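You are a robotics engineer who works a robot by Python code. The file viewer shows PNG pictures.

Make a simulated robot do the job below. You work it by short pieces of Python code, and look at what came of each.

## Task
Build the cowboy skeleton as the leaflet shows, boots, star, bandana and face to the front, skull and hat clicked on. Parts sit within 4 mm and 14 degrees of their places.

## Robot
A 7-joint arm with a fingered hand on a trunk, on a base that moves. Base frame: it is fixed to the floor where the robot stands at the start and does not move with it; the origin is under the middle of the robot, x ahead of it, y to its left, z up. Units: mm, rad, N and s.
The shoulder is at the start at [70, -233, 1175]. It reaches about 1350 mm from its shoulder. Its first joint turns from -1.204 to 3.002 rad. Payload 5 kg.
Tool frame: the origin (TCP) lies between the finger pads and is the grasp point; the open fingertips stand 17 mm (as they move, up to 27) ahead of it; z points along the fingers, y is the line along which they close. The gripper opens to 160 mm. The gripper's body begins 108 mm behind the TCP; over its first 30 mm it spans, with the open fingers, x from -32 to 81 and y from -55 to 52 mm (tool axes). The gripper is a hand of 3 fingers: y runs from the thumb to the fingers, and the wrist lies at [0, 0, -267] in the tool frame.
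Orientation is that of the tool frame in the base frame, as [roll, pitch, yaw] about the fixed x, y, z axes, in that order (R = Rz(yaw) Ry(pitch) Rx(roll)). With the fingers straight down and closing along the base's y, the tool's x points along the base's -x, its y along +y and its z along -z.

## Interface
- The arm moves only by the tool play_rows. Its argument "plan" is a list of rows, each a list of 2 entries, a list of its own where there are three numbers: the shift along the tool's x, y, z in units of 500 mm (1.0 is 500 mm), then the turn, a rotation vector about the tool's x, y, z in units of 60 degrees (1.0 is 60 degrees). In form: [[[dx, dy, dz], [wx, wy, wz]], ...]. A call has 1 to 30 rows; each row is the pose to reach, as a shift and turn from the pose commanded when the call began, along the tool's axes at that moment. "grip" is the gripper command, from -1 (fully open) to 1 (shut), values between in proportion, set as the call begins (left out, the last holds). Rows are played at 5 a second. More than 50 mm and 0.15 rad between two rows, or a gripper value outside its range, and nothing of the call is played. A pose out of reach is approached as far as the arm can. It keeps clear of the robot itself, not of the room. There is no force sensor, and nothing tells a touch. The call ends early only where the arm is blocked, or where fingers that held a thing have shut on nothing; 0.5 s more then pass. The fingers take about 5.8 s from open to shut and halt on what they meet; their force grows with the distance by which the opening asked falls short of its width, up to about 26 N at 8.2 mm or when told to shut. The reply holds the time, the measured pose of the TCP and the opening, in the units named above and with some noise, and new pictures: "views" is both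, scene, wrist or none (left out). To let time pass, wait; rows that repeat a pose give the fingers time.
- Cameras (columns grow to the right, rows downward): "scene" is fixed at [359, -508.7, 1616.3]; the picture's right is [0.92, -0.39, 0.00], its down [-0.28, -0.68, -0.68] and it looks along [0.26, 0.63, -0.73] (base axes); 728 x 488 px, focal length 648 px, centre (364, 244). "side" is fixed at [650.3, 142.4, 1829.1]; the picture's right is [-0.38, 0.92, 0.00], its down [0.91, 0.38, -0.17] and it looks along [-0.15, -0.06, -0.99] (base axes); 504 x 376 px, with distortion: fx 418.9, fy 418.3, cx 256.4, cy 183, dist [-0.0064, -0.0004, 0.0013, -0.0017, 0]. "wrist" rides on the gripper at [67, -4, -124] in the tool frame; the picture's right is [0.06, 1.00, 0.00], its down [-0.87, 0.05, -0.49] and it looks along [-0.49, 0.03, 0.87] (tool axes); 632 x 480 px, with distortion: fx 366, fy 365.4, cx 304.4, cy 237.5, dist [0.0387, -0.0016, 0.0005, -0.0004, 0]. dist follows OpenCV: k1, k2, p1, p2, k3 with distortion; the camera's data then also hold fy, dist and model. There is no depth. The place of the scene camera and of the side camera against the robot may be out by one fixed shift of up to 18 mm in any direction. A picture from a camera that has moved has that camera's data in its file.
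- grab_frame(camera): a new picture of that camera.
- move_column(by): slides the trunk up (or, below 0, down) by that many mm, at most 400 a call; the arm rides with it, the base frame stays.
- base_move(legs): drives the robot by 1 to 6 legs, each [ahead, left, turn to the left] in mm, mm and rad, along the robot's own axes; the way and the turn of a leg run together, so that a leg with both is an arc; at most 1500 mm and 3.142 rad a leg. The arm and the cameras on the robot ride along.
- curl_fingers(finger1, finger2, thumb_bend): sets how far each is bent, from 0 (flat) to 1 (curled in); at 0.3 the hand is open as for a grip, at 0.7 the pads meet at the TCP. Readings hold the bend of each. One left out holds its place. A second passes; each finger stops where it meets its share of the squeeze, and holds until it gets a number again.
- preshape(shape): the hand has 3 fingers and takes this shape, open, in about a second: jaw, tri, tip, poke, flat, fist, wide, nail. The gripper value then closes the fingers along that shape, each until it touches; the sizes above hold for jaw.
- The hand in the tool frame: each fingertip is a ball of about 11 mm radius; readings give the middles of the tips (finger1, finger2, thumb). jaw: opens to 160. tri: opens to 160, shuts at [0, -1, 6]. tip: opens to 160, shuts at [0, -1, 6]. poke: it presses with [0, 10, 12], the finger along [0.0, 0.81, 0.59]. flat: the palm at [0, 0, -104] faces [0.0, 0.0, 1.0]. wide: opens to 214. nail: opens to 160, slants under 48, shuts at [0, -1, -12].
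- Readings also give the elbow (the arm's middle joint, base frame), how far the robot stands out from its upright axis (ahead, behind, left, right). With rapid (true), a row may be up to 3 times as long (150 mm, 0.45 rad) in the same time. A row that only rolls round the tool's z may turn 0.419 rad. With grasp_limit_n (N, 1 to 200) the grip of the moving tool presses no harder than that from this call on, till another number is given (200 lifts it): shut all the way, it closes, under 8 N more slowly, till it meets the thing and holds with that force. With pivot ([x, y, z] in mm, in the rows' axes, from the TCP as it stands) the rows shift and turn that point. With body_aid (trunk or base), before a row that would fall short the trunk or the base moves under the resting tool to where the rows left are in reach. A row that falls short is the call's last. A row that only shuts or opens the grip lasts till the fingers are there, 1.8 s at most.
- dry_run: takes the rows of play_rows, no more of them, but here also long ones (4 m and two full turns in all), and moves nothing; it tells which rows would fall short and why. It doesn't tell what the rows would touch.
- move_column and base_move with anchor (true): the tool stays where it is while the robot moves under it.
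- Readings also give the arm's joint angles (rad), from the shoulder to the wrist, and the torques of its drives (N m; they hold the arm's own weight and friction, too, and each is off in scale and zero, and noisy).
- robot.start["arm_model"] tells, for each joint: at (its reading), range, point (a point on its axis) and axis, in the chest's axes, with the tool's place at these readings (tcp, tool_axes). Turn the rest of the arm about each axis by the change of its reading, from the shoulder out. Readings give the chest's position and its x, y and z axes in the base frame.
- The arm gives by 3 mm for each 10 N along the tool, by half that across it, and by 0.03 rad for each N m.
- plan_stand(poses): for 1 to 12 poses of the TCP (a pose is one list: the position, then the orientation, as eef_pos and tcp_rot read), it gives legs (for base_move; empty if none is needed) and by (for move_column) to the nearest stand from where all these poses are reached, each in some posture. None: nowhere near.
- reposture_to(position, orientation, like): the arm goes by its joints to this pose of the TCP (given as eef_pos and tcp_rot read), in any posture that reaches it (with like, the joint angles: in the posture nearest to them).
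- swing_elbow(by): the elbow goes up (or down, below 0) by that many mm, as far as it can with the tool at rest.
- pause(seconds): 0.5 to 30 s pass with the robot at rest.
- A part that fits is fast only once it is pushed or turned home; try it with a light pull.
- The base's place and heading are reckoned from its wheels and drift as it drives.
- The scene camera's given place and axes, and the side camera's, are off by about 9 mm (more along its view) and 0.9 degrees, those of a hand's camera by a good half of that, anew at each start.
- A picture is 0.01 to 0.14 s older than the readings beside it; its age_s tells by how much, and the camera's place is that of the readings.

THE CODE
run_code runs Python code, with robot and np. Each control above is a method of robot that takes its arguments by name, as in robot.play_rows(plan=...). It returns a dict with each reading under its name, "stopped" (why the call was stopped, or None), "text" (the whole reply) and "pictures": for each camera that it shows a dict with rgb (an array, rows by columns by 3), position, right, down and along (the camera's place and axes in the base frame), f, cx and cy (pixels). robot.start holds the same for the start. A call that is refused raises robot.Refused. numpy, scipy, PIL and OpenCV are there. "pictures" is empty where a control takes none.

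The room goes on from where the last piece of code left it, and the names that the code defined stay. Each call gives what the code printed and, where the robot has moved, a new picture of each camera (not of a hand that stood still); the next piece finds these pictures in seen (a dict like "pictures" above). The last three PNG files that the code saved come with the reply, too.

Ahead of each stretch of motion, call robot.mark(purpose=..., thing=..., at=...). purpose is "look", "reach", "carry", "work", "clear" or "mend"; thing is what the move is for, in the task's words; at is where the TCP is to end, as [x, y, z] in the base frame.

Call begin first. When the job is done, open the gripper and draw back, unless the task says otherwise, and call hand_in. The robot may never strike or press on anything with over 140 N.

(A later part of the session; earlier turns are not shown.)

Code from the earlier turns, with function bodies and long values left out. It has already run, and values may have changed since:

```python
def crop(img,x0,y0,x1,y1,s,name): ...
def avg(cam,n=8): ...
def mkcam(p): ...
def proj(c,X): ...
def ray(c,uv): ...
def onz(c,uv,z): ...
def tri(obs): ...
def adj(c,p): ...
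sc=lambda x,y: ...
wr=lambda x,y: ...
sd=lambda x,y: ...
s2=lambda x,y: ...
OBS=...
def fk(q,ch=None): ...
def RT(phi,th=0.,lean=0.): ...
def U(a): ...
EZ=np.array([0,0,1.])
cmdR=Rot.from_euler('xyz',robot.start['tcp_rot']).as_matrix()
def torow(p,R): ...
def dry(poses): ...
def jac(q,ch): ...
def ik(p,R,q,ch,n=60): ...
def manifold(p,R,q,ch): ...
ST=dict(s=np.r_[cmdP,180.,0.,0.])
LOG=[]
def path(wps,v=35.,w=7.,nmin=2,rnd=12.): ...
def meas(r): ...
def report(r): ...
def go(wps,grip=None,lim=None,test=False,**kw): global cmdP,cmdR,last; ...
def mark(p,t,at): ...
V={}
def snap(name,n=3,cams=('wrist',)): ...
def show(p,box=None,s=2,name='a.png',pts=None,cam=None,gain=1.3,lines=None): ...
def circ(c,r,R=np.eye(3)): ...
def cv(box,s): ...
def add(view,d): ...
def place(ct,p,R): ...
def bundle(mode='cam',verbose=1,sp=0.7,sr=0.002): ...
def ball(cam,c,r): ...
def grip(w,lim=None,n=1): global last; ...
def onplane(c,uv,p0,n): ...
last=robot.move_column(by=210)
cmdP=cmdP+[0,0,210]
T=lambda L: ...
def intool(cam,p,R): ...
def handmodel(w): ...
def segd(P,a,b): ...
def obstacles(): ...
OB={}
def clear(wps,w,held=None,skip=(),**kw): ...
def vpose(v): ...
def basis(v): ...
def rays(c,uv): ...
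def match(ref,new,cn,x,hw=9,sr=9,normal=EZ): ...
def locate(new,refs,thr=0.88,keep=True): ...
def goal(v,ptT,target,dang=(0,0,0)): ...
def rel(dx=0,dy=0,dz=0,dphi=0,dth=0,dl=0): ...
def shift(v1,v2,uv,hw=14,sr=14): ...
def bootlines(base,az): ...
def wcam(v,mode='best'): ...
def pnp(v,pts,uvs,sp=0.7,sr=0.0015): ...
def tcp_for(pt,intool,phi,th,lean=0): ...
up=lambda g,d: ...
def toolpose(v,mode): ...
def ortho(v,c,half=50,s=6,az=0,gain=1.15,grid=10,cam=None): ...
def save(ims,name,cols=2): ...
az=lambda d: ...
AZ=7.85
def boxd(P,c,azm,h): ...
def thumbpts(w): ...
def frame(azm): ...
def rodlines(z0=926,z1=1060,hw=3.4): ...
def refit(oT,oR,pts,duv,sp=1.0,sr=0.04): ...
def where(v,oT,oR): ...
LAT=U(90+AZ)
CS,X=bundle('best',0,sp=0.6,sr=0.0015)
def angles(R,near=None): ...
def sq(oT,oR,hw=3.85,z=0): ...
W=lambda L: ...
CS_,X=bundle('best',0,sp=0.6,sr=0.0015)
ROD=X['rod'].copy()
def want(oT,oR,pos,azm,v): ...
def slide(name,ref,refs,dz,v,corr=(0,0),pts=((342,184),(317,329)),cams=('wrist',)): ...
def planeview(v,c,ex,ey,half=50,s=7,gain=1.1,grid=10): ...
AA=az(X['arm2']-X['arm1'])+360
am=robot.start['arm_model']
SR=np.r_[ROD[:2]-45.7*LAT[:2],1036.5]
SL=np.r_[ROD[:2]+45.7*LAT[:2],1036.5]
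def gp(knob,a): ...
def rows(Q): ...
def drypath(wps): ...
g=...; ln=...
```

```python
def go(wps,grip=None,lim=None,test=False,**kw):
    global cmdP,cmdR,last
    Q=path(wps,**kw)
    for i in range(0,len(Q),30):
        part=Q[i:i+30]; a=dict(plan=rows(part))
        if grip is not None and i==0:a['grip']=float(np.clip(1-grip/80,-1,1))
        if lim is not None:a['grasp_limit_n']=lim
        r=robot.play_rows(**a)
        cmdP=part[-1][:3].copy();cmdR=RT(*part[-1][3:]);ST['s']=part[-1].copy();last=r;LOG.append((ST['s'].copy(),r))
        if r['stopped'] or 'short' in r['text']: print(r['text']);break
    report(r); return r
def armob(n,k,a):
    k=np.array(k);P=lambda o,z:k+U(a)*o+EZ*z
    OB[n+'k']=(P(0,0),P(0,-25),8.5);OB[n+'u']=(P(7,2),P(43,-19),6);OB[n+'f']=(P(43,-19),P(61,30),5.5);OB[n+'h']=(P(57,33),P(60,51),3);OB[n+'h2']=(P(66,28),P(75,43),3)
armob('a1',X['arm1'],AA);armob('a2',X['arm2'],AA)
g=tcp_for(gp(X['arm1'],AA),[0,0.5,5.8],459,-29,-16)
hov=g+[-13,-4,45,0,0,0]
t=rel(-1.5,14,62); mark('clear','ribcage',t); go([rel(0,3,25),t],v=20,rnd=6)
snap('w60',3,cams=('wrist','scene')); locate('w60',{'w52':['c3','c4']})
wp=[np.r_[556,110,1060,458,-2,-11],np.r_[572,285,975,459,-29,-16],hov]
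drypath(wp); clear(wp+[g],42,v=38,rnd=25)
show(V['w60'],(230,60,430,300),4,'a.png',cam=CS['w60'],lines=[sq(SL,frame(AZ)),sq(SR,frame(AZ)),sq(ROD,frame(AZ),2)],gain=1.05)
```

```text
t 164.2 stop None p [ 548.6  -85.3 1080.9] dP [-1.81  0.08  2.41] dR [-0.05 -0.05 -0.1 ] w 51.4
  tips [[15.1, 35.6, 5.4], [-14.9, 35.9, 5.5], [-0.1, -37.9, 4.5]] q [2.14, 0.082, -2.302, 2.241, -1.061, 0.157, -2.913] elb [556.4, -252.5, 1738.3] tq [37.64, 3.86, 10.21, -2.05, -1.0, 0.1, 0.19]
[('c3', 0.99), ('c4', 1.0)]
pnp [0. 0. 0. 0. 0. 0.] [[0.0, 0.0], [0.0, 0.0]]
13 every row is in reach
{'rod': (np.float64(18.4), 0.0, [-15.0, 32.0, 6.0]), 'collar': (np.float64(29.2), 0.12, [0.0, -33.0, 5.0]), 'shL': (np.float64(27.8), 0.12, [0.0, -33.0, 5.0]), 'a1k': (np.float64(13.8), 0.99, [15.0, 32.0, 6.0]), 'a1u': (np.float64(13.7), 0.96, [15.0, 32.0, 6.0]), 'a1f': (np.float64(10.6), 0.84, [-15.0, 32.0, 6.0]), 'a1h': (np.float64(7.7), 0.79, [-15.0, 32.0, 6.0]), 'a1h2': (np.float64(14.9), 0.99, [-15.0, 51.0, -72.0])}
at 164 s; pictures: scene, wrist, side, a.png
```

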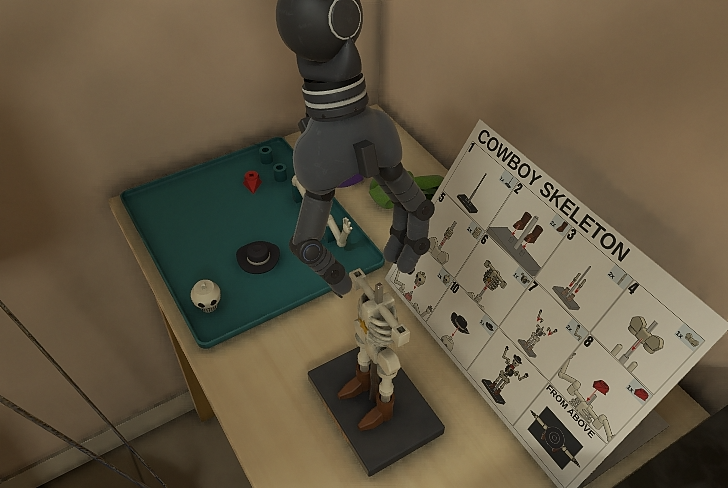

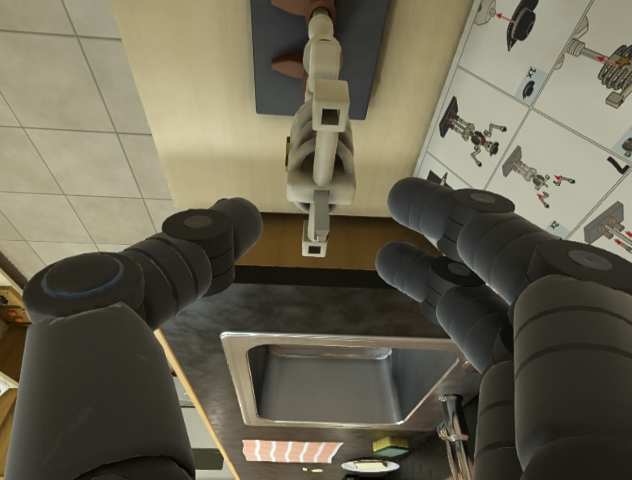

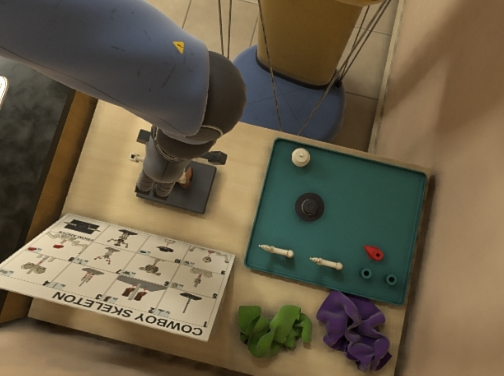

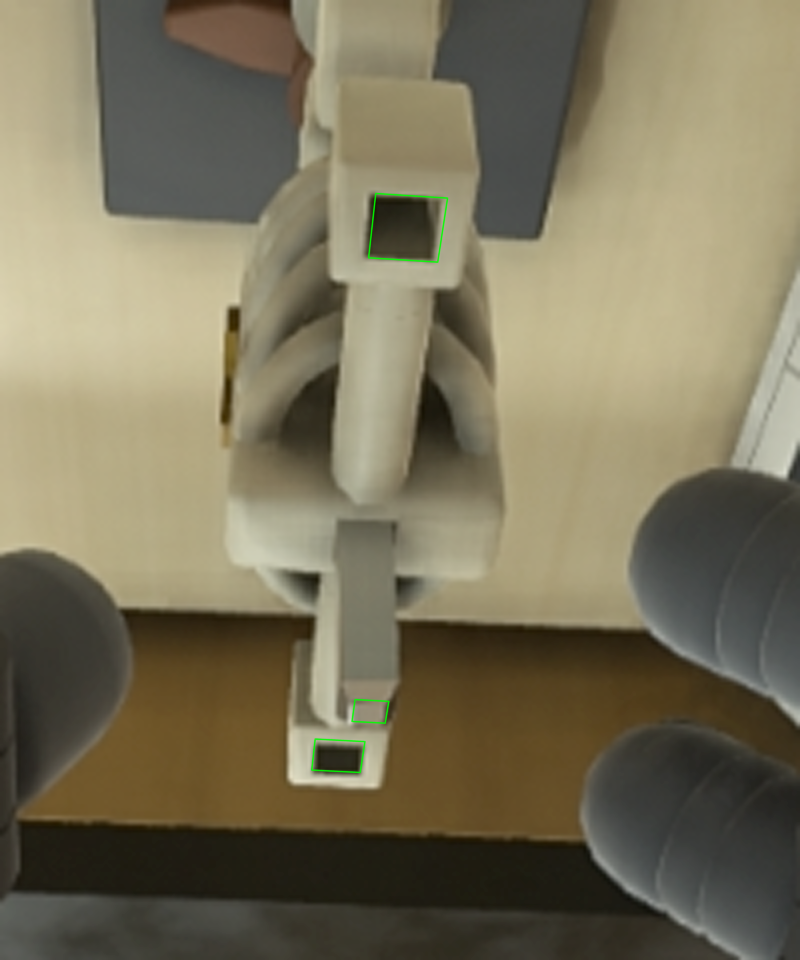

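```python
hov=g+[-2,0,40,0,0,0]
wp=[np.r_[556,110,1060,458,-2,-11],np.r_[583,303,965,459,-29,-16],hov]
clear(wp,42,v=38,rnd=22)
if drypath(wp):
    mark('reach','arm',g); go(wp,grip=42,v=38,rnd=22)
    snap('w61',3,cams=('wrist','scene','side')); CS['w61']=wcam('w61')
    def skel(k,R):
        P=lambda o,z:np.array(k)+R@np.array([o,0,z])
        return [[P(0,8),P(0,-8)],[P(7,2),P(43,-19),P(61,30)],circ(P(0,0),7.5,R),circ(P(43,-19),7,R)]
    show(V['w61'],None,2,'a.png',cam=CS['w61'],lines=skel(X['arm1'],frame(AA)),pts=[X['band'],X['bandtip'],X['arm2'],X['hat']],gain=1.1)
```

```text
{'rod': (np.float64(18.4), 0.0, [-15.0, 32.0, 6.0]), 'collar': (np.float64(29.1), 0.11, [0.0, -33.0, 5.0]), 'shL': (np.float64(27.8), 0.11, [0.0, -33.0, 5.0]), 'a1k': (np.float64(25.3), 0.98, [0.0, -33.0, 5.0]), 'a1u': (np.float64(24.6), 0.98, [0.0, -33.0, 5.0]), 'a1f': (np.float64(19.1), 0.98, [-15.0, 32.0, 6.0]), 'a1h': (np.float64(19.4), 0.95, [-15.0, 32.0, 6.0]), 'a1h2': (np.float64(25.5), 0.98, [-15.0, 32.0, 6.0])}
14 every row is in reach
t 167.8 stop None p [588.5 306.2 892.4] dP [-0.73  0.02  1.75] dR [ 0.07 -0.16  0.03] w 42.4
  tips [[15.2, 32.3, 6.5], [-15.0, 31.1, 6.9], [0.4, -33.8, 3.9]] q [1.744, -0.131, -2.391, 1.873, -0.253, -0.414, -3.009] elb [618.3, -134.7, 1525.5] tq [43.69, 3.42, 14.05, -0.21, 1.7, -0.61, 0.18]
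at 168 s; pictures: scene, wrist, side, a.png
```

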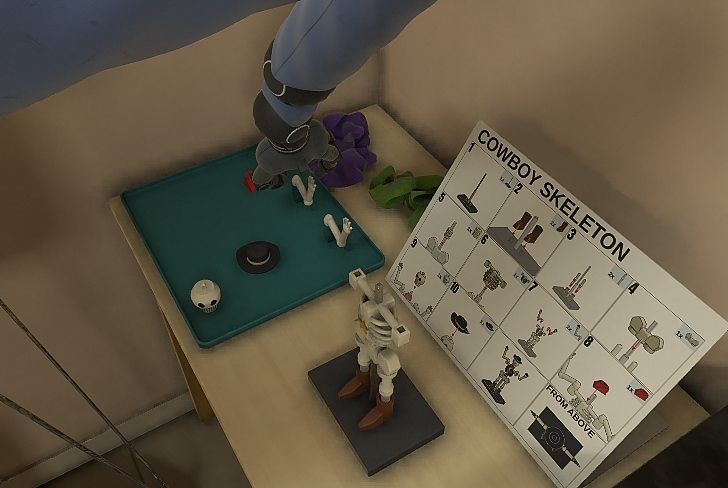

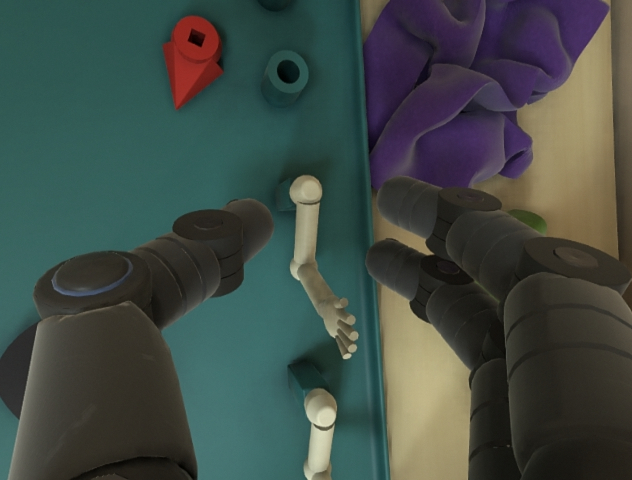

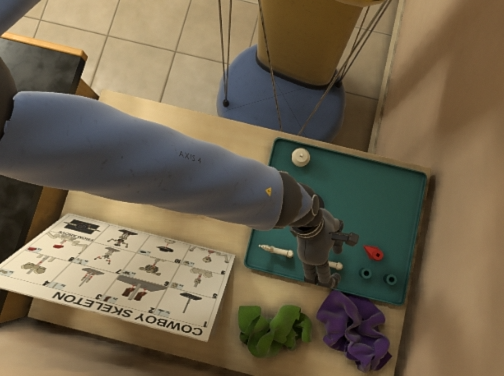

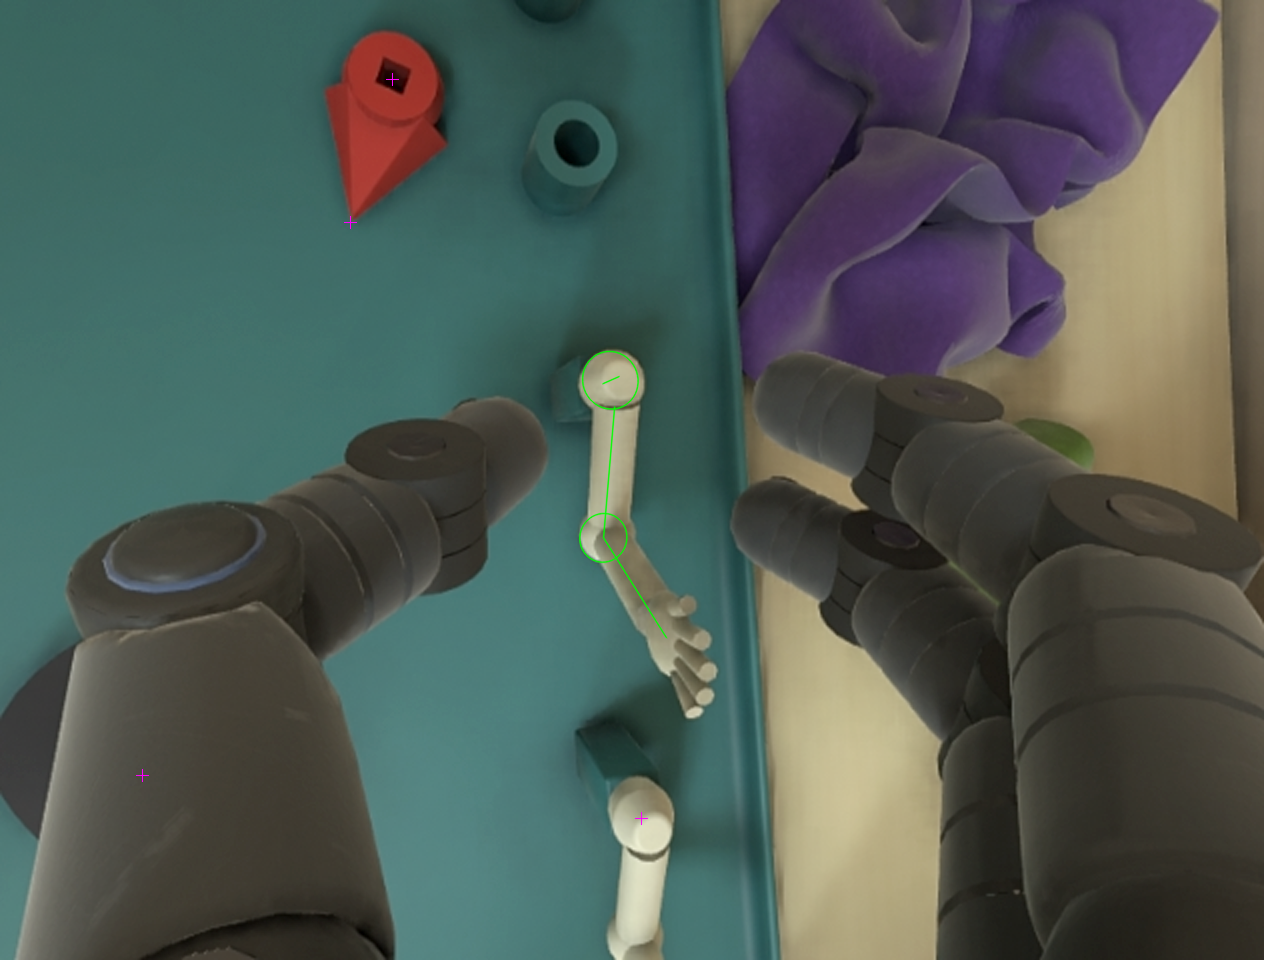

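```python
show(V['w61'],(260,165,380,370),6,'a.png',gain=1.1)
show(V['w61'],(150,0,240,120),8,'b.png',gain=1.1,cam=CS['w61'],pts=[X['band'],X['bandtip']])
uv=proj(CS['w4'],X['arm1']+U(AA)*35)[0].astype(int); print(uv)
show(V['w4'],(uv[0]-45,uv[1]-45,uv[0]+45,uv[1]+45),10,'c.png',gain=1.1,cam=CS['w4'],lines=skel(X['arm1'],frame(AA))[:2])
```

```text
[240 264]
at 168 s; pictures: a.png, b.png, c.png
```

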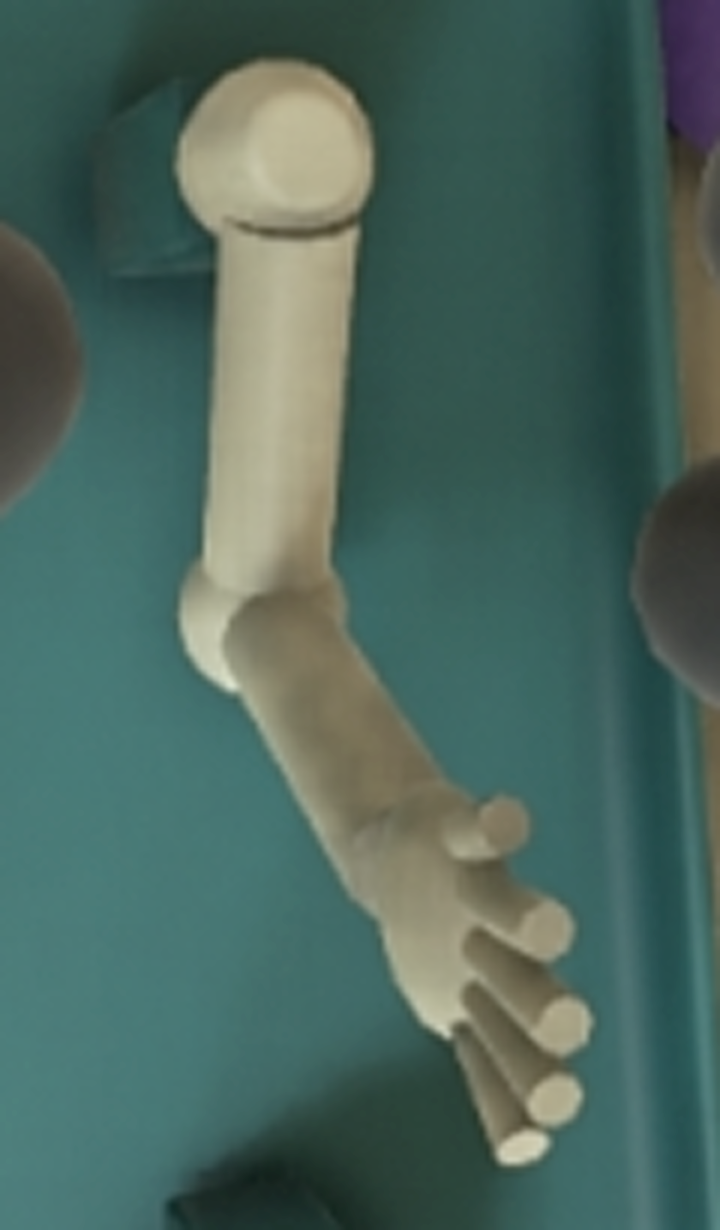

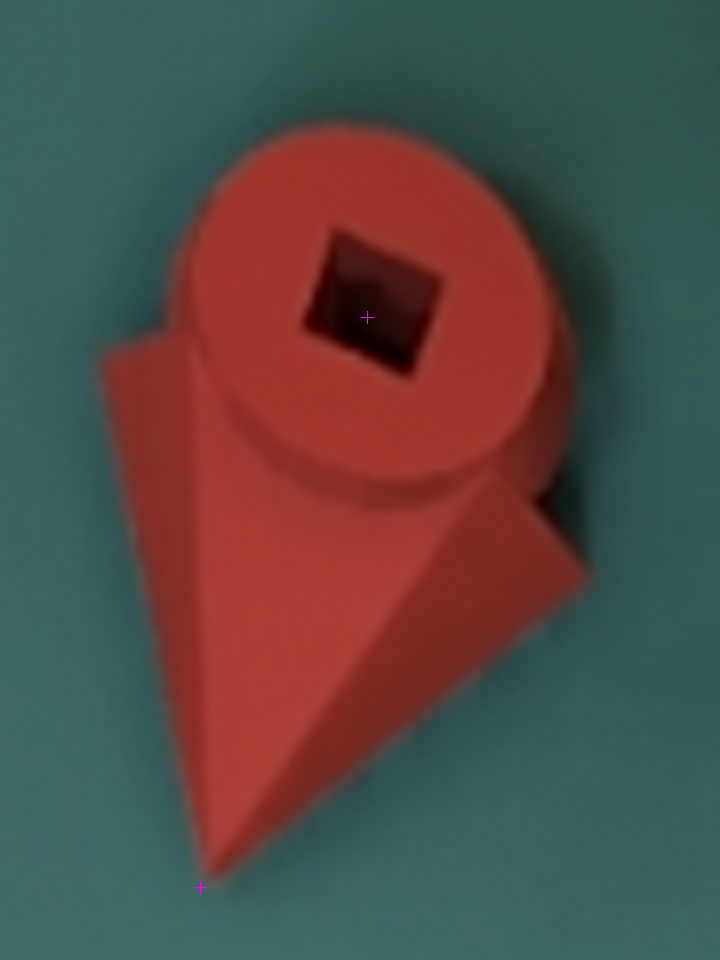

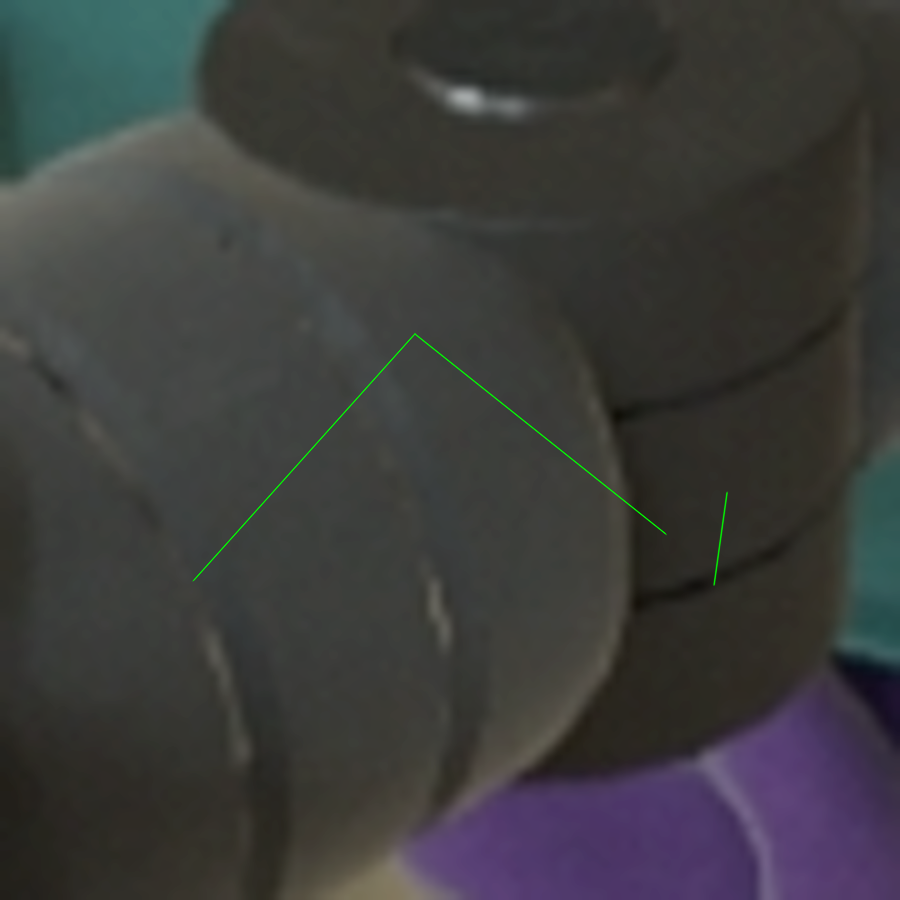

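```python
c=cv((260,165),6); add('w61',{'k1':c(306,149),'e1':c(262,612),'f12':c(564,1024),'f13':c(555,1098),'f14':c(522,1146)})
c=cv((150,0),8); add('w61',{'band':c(373,303),'bandtip':c(208,883)})
c=cv((270,150),8); add('S',{'k1':c(210,216),'e1':c(307,412),'f14':c(361,286),'f13':c(349,244),'f12':c(334,222),'k2':c(468,529),'e2':c(573,742),'f24':c(650,624),'f23':c(636,578),'f22':c(621,553)})
def pv(v,n,x,y): return tuple(proj(CS[v],X[n]+U(AA)*(30+(x-300)/5)+EZ*(300-y)/5)[0])
add('w40',{'f14':pv('w40','arm1',520,89),'f13':pv('w40','arm1',493,55),'f12':pv('w40','arm1',467,43)})
add('w1',{'e1':pv('w1','arm1',365,395),'k1':pv('w1','arm1',158,259)})
add('w10',{'k2':pv('w10','arm2',160,265)}); add('w9',{'k2':pv('w9','arm2',162,266)})
CS_,X=bundle('best',0,sp=0.6,sr=0.0015); CS.update(CS_)
for n in ['k1','e1','f12','f13','f14','k2','band','bandtip','arm1']: print(n,X[n],(X[n]-X['k1'])@frame(AA),[(k,(proj(CS[k],X[n])[0]-uv).round(1).tolist()) for k,uv in OBS[n].items()][-4:])
print(vpose('w61')[0]-V['w61']['state'][:3], X['rod'],ROD)
```

```text
best cost 74.35414138931513
k1 [590.27 329.14 862.19] [0. 0. 0.] [('w61', [0.1, 0.1]), ('S', [-0.2, -0.5]), ('w1', [0.0, -0.2])]
e1 [597.34 288.53 834.8 ] [ 41.22   0.65 -27.39] [('w61', [0.0, 0.1]), ('S', [0.1, 0.1]), ('w1', [0.2, 0.1])]
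f12 [599.79 268.02 905.75] [61.87 -0.13 43.56] [('w61', [0.1, 0.2]), ('S', [0.1, 0.0]), ('w40', [0.2, 0.1])]
f13 [600.56 262.71 903.39] [67.23 -0.2  41.21] [('w61', [-0.0, -0.2]), ('S', [-0.2, 0.2]), ('w40', [-0.2, -0.0])]
f14 [601.41 257.38 896.58] [72.62 -0.19 34.39] [('w61', [-0.1, -0.1]), ('S', [0.1, -0.1]), ('w40', [-0.1, -0.0])]
k2 [607.94 214.44 861.18] [116.06  -0.44  -1.01] [('S', [0.3, 0.6]), ('w10', [-0.1, -0.1]), ('w9', [0.2, 0.3])]
band [528.66 413.27 818.21] [-92.71 -47.72 -43.98] [('w40', [0.0, 0.0]), ('w41', [0.1, 0.1]), ('w49', [-0.1, 0.0]), ('w61', [0.0, 0.4])]
bandtip [519.41 375.02 806.19] [-56.37 -62.83 -55.99] [('w24', [0.0, 0.1]), ('w40', [-0.2, 0.6]), ('w50', [0.1, -0.1]), ('w61', [-0.2, -0.4])]
arm1 [589.8  330.58 854.25] [-1.49 -0.24 -7.94] [('S', [0.3, -0.0]), ('W0', [-0.1, -0.1]), ('D', [0.4, -0.2])]
[-0.47 -0.29  1.41] [ 553.22 -101.47 1066.98] [ 553.2  -101.49 1066.7 ]
at 168 s; pictures: none, as the robot has not moved
```

```python
GP=X['k1']+frame(AA)@np.array([21.4,0.2,-15.5])
g=goal('w61',np.array([0,0.7,5.8]),GP,(0,-1,0)); print(g)
if drypath([g]):
    go([g],v=14,rnd=0)
    snap('w62',3,cams=('wrist','scene')); locate('w62',{'w61':['k1','f12','f13','f14','bandtip']})
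    show(V['w62'],(180,130,480,480),3,'a.png',cam=CS['w62'],pts=[GP,X['k1'],X['e1'],X['f14']],gain=1.1)
    pp,RR=vpose('w62'); print((GP-pp)@RR)
```

```text
[592.44 305.31 849.93 459.   -30.   -16.  ]
3 every row is in reach
t 169.3 stop None p [592.1 305.3 850.9] dP [-0.34 -0.01  0.97] dR [-0.02 -0.12  0.23] w 42.4
  tips [[15.2, 32.3, 6.5], [-15.0, 31.1, 6.9], [0.4, -33.8, 3.9]] q [1.723, -0.188, -2.498, 1.822, -0.127, -0.421, -3.011] elb [616.4, -109.6, 1507.1] tq [42.65, 2.09, 12.42, -0.89, 1.81, -0.71, 0.19]
[('k1', 0.79), ('f12', 0.77), ('f13', 0.82), ('f14', 0.85), ('bandtip', 0.99)]
pnp [ 0.37  0.59  0.17  0.01 -0.   -0.02] [[0.1, -0.1]]
[-0.68 -0.11  5.34]
at 169 s; pictures: scene, wrist, side, a.png
```

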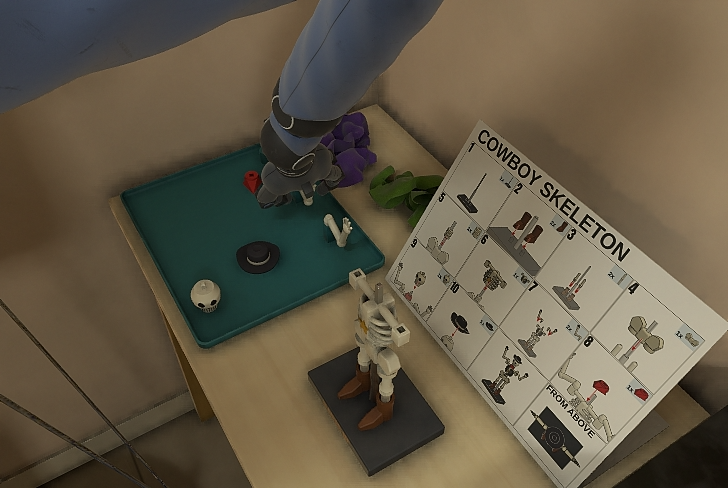

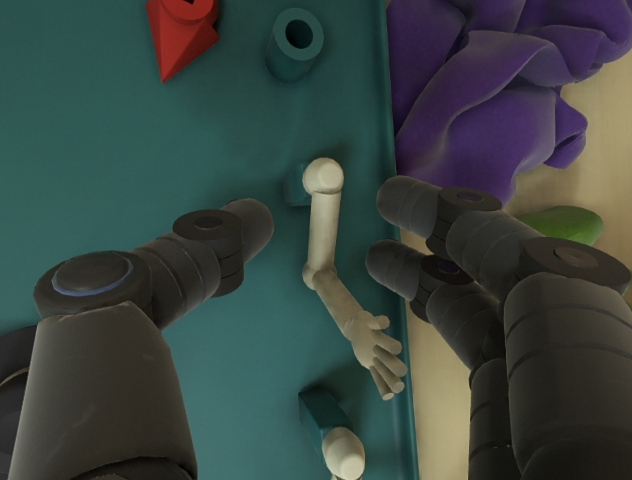

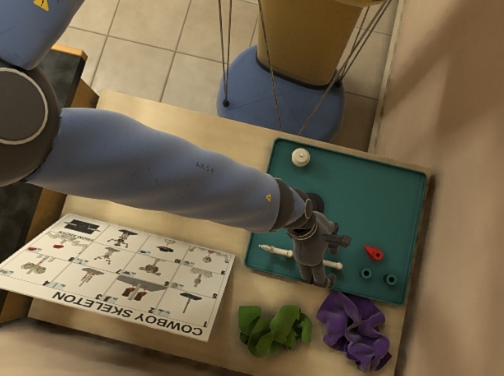

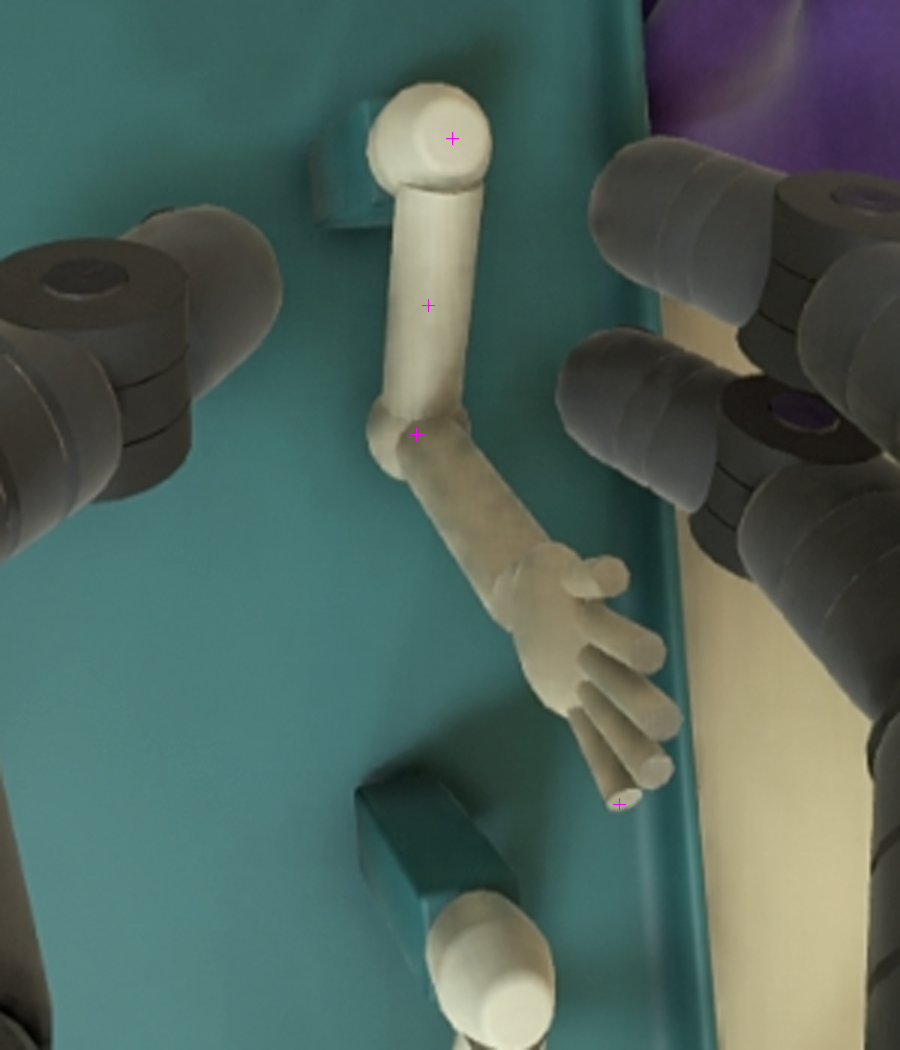

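```python
c=cv((180,130),3); add('w62',{'k1':c(451,138),'e1':c(418,434),'f12':c(661,719),'f13':c(653,770),'f14':c(623,799),'k2':c(515,1008)})
grip(0,7,n=2)
snap('w63',3,cams=('wrist','scene'))
for q in [(330,176),(388,396),(166,80),(299,32)]: print(q,shift('w62','w63',q,hw=10))
show(V['w63'],(180,130,480,480),3,'a.png',cam=CS['w62'],pts=[GP,X['k1'],X['e1'],X['f14']],gain=1.1)
```

```text
t 171.7 stop None p [592.1 305.1 850.6] dP [-0.34 -0.21  0.67] dR [-0.02 -0.12  0.23] w 7.7
  tips [[14.3, 14.0, 5.1], [-15.2, 13.7, 5.4], [-0.6, -15.8, 4.1]] q [1.721, -0.187, -2.498, 1.824, -0.126, -0.422, -3.011] elb [616.4, -109.6, 1507.1] tq [42.0, 2.2, 12.23, -0.07, 1.35, -0.47, 0.14]
  bend [0.68, 0.68, 0.68]
(330, 176) (array([ 0., -2.]), 0.95)
(388, 396) (array([-6.5,  1. ]), 0.96)
(166, 80) (array([ 0.25, -0.25]), 1.0)
(299, 32) (array([ 0.5 , -0.25]), 0.99)
at 172 s; pictures: scene, wrist, side, a.png
```

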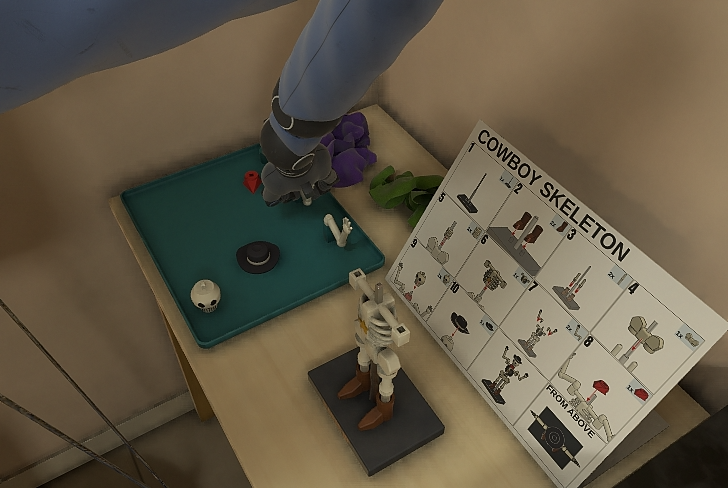

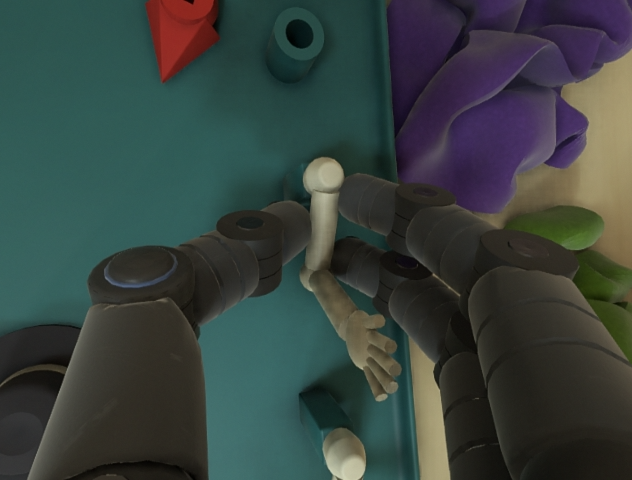

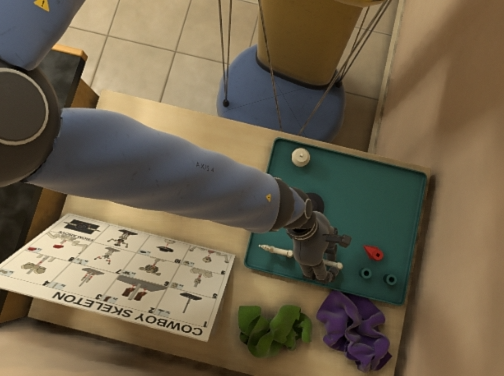

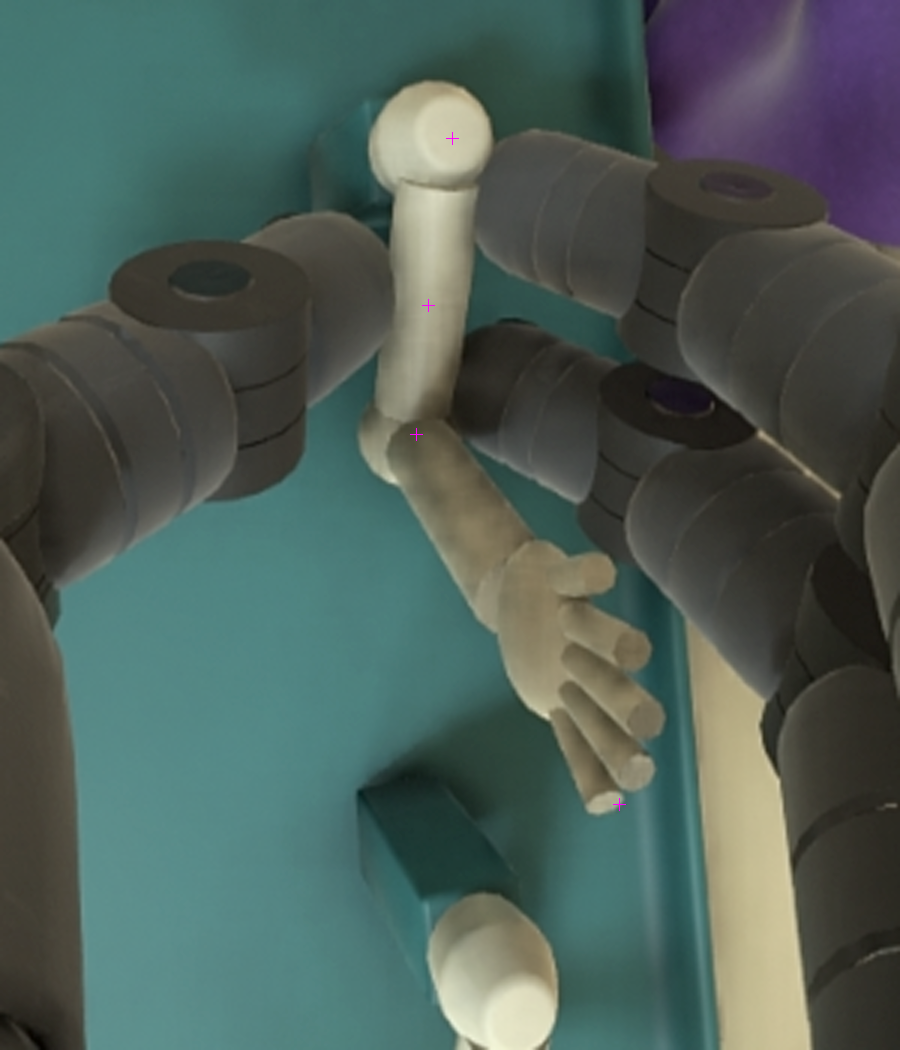

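```python
CS_,X=bundle('best',0,sp=0.6,sr=0.0015); CS.update(CS_)
AM={n:(X[n]-X['k1'])@frame(AA) for n in ['k1','e1','f12','f13','f14']}; print(X['k1'],X['k2'],AM)
pp,RR=vpose('w62'); oT=(X['k1']-pp)@RR; oR=RR.T@frame(AA)
pl=tcp_for(SL+EZ*16,oT,277.85,-30,-16); mark('carry','arm',pl)
go([rel(dz=8),rel(dz=36)],v=9,rnd=0)
snap('w64',3,cams=('wrist','scene')); locate('w64',{'w61':['band','bandtip']})
for q in [(330,176),(381,397)]: print(q,shift('w63','w64',q,hw=10))
show(V['w64'],(270,140,420,410),5,'a.png',gain=1.1)
show(V['w64_S'],(270,130,350,220),10,'b.png',gain=1.3)
```

```text
best cost 79.94994823052309
[590.24 329.09 861.82] [608.72 215.63 859.99] {'k1': array([0., 0., 0.]), 'e1': array([ 41.33,   0.9 , -27.39]), 'f12': array([61.67,  0.24, 43.53]), 'f13': array([67.15,  0.19, 41.22]), 'f14': array([72.61,  0.21, 34.42])}
t 173.3 stop None p [591.8 305.3 887.9] dP [-0.64 -0.01  1.97] dR [-0.02 -0.12  0.23] w 7.8
  tips [[14.3, 14.0, 5.1], [-15.2, 13.7, 5.4], [-0.6, -15.8, 4.1]] q [1.758, -0.147, -2.435, 1.869, -0.185, -0.414, -3.007] elb [617.0, -129.0, 1531.0] tq [43.34, 3.47, 13.76, -0.41, 1.74, -0.73, 0.15]
[('band', 0.99), ('bandtip', 1.0)]
pnp [ 0.66 -0.18 -0.07 -0.   -0.01 -0.01] [[0.0, -0.0], [0.1, 0.1]]
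(330, 176) (array([-0.5 ,  0.75]), 0.98)
(381, 397) (array([4. , 0.5]), 0.49)
at 173 s; pictures: scene, wrist, side, a.png, b.png
```

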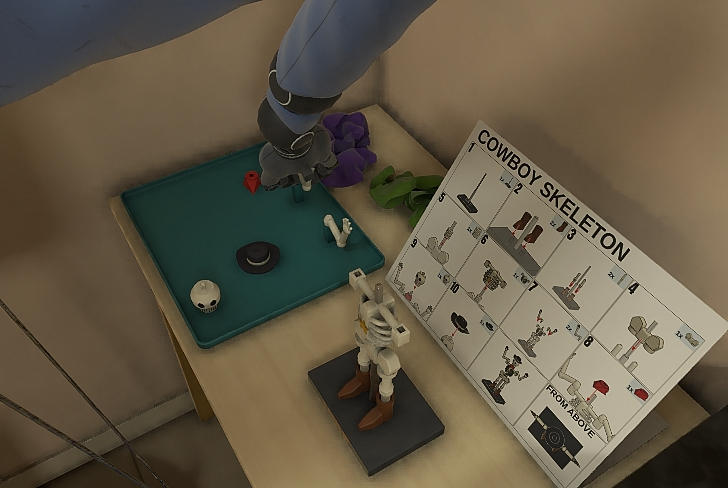

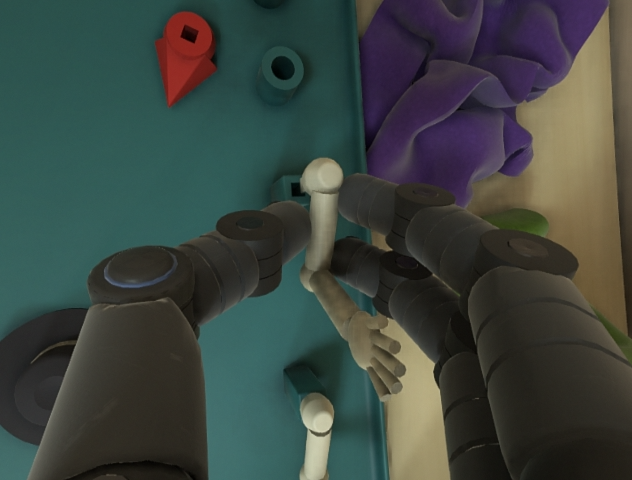

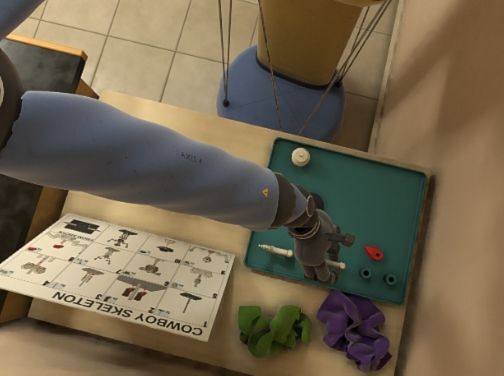

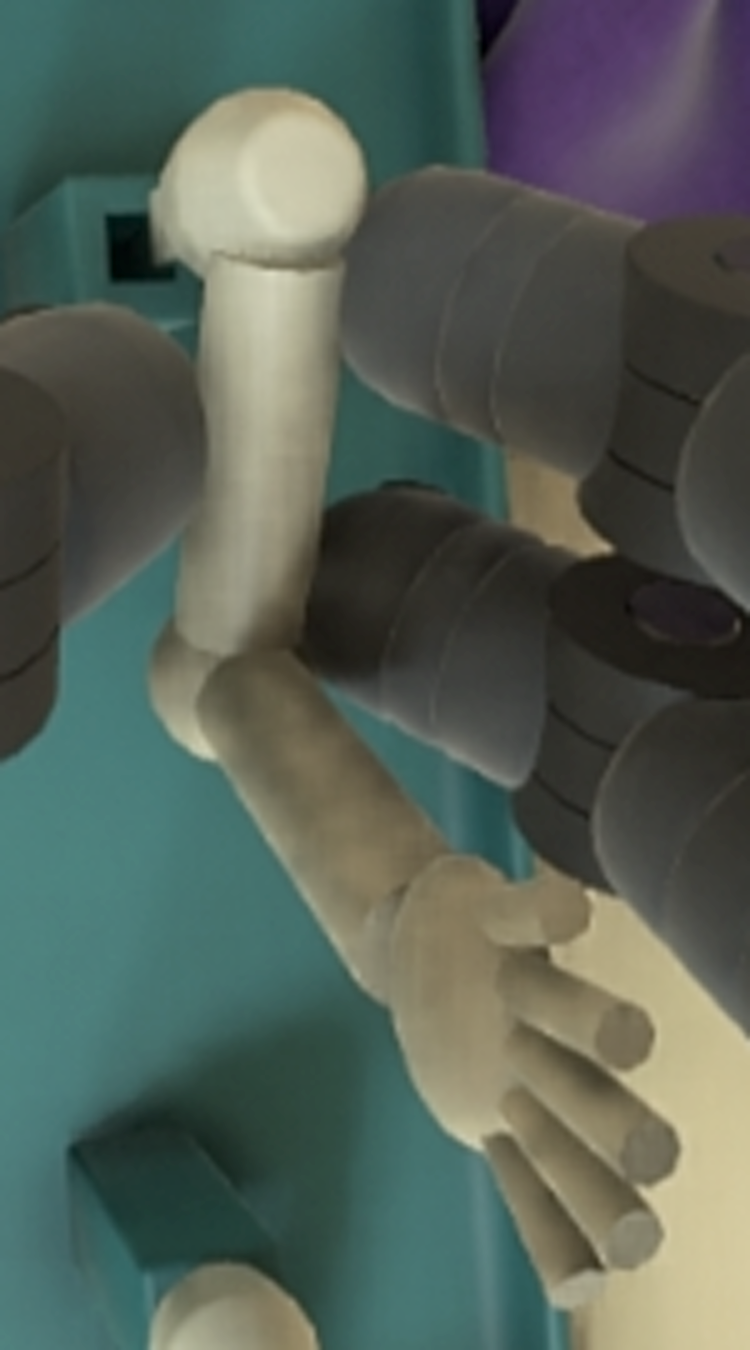

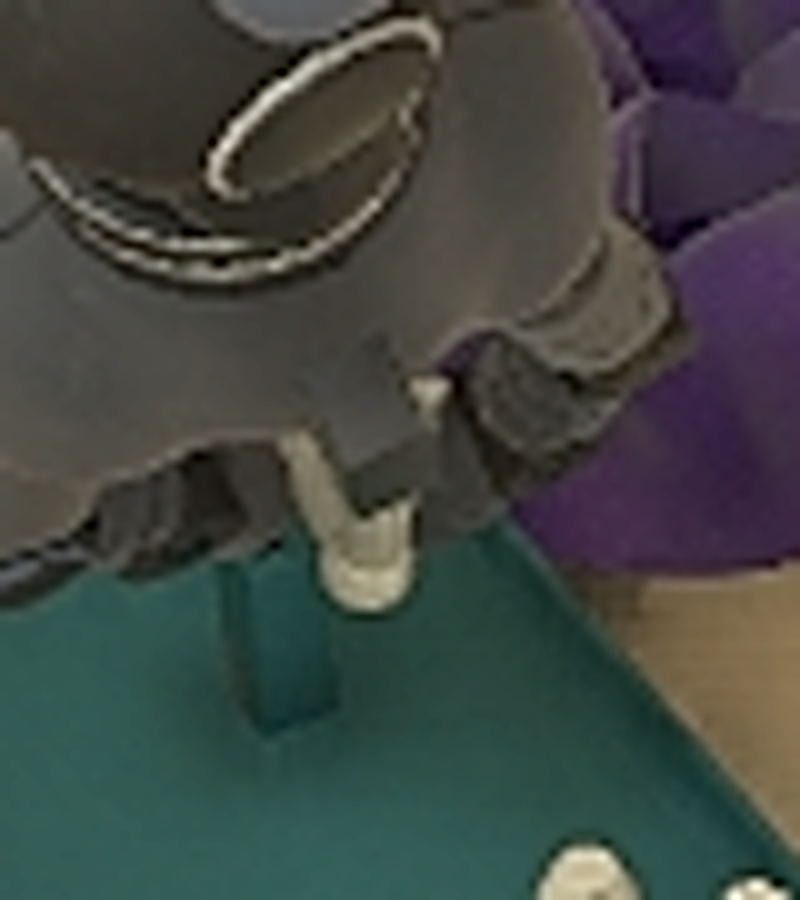

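```python
def fituv(oT,oR,pts,uvs,**k):
    pts=np.array(pts,float); return refit(oT,oR,pts,np.array(uvs)-proj(CS['T'],oT+pts@oR.T),**k)
c=cv((270,140),5)
oT,oR=fituv(oT,oR,list(AM.values()),[c(301,179),c(233,677),c(650,1150),c(634,1238),c(580,1287)],sp=0.7,sr=0.03)
print(oT); where('w64',oT,oR)
pl=want(oT,oR,SL+EZ*16,97.85,'w64'); pl[3]=pl[3]%360; print(pl)
hov=up(pl,34)
wp=[rel(-4,-8,70,-8),np.r_[560,140,1075,345,pl[4],pl[5]],np.r_[pl[0]-3,pl[1]+30,pl[2]+65,pl[3:]],hov]
held=np.array([np.r_[oT+oR@np.array(p),r] for p,r in [((0,0,-8),9),((0,0,-27),5),((41,0,-27),7),((70,0,38),8)]])
for k in list(OB):
    if k.startswith('a1'): OB.pop(k)
clear(wp,8,held=held,v=35,rnd=20)
if drypath(wp+[pl]):
    go(wp,v=35,w=7.5,rnd=20)
    snap('w65',3,cams=('wrist','scene','side')); locate('w65',{'w43':['c2','c4','c1']})
    where('w65',oT,oR); pp,RR=vpose('w65')
    show(V['w65'],(250,70,420,410),4,'a.png',gain=1.05,cam=CS['w65'],lines=[sq(SL,frame(AZ)),sq(ROD,frame(AZ),2)],pts=W([oT+oR@p for p in AM.values()]))
    show(V['w65_S'],(310,200,420,350),7,'b.png',gain=1.3,cam=CS['S'],lines=[sq(SL,frame(AZ)),W(sq(oT,oR,3.5,-28))])
```

```text
refit [ 0.16 -0.21 -0.44 -1.   -0.61 -1.05] [ 0.  -0.   0.   0.1  0.   0.3 -0.  -0.3  0.  -0.1]
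[25.74  0.41  3.07]
obj [590.3  328.52 897.81] az -82.02 up [0.92 0.8 ]
[ 543.79  -32.35 1040.33  279.48  -30.64  -17.2 ]
{'rod': (np.float64(33.6), 0.99, [22.0, -2.0, 10.0]), 'ribs': (np.float64(37.7), 0.99, [12.0, -7.0, 25.0]), 'collar': (np.float64(16.5), 0.99, [12.0, -7.0, 25.0]), 'shL': (np.float64(15.5), 0.99, [12.0, -7.0, 25.0])}
28 every row is in reach
t 179.6 stop None p [ 543.4  -33.4 1075.9] dP [-0.39 -1.05  1.57] dR [-0.1   0.16 -0.08] w 7.8
  tips [[14.3, 14.0, 5.1], [-15.2, 13.7, 5.4], [-0.6, -15.8, 4.1]] q [2.033, -0.096, -2.278, 1.948, -1.239, 0.572, 0.106] elb [581.9, -148.3, 1686.7] tq [41.88, 7.22, 10.55, -2.64, -1.22, 0.44, 0.16]
[('c2', 0.22), ('c4', 0.59), ('c1', 0.37)]
obj [ 546.51  -56.3  1086.63] az 97.55 up [0.02 0.12]
at 180 s; pictures: scene, wrist, side, a.png, b.png
```

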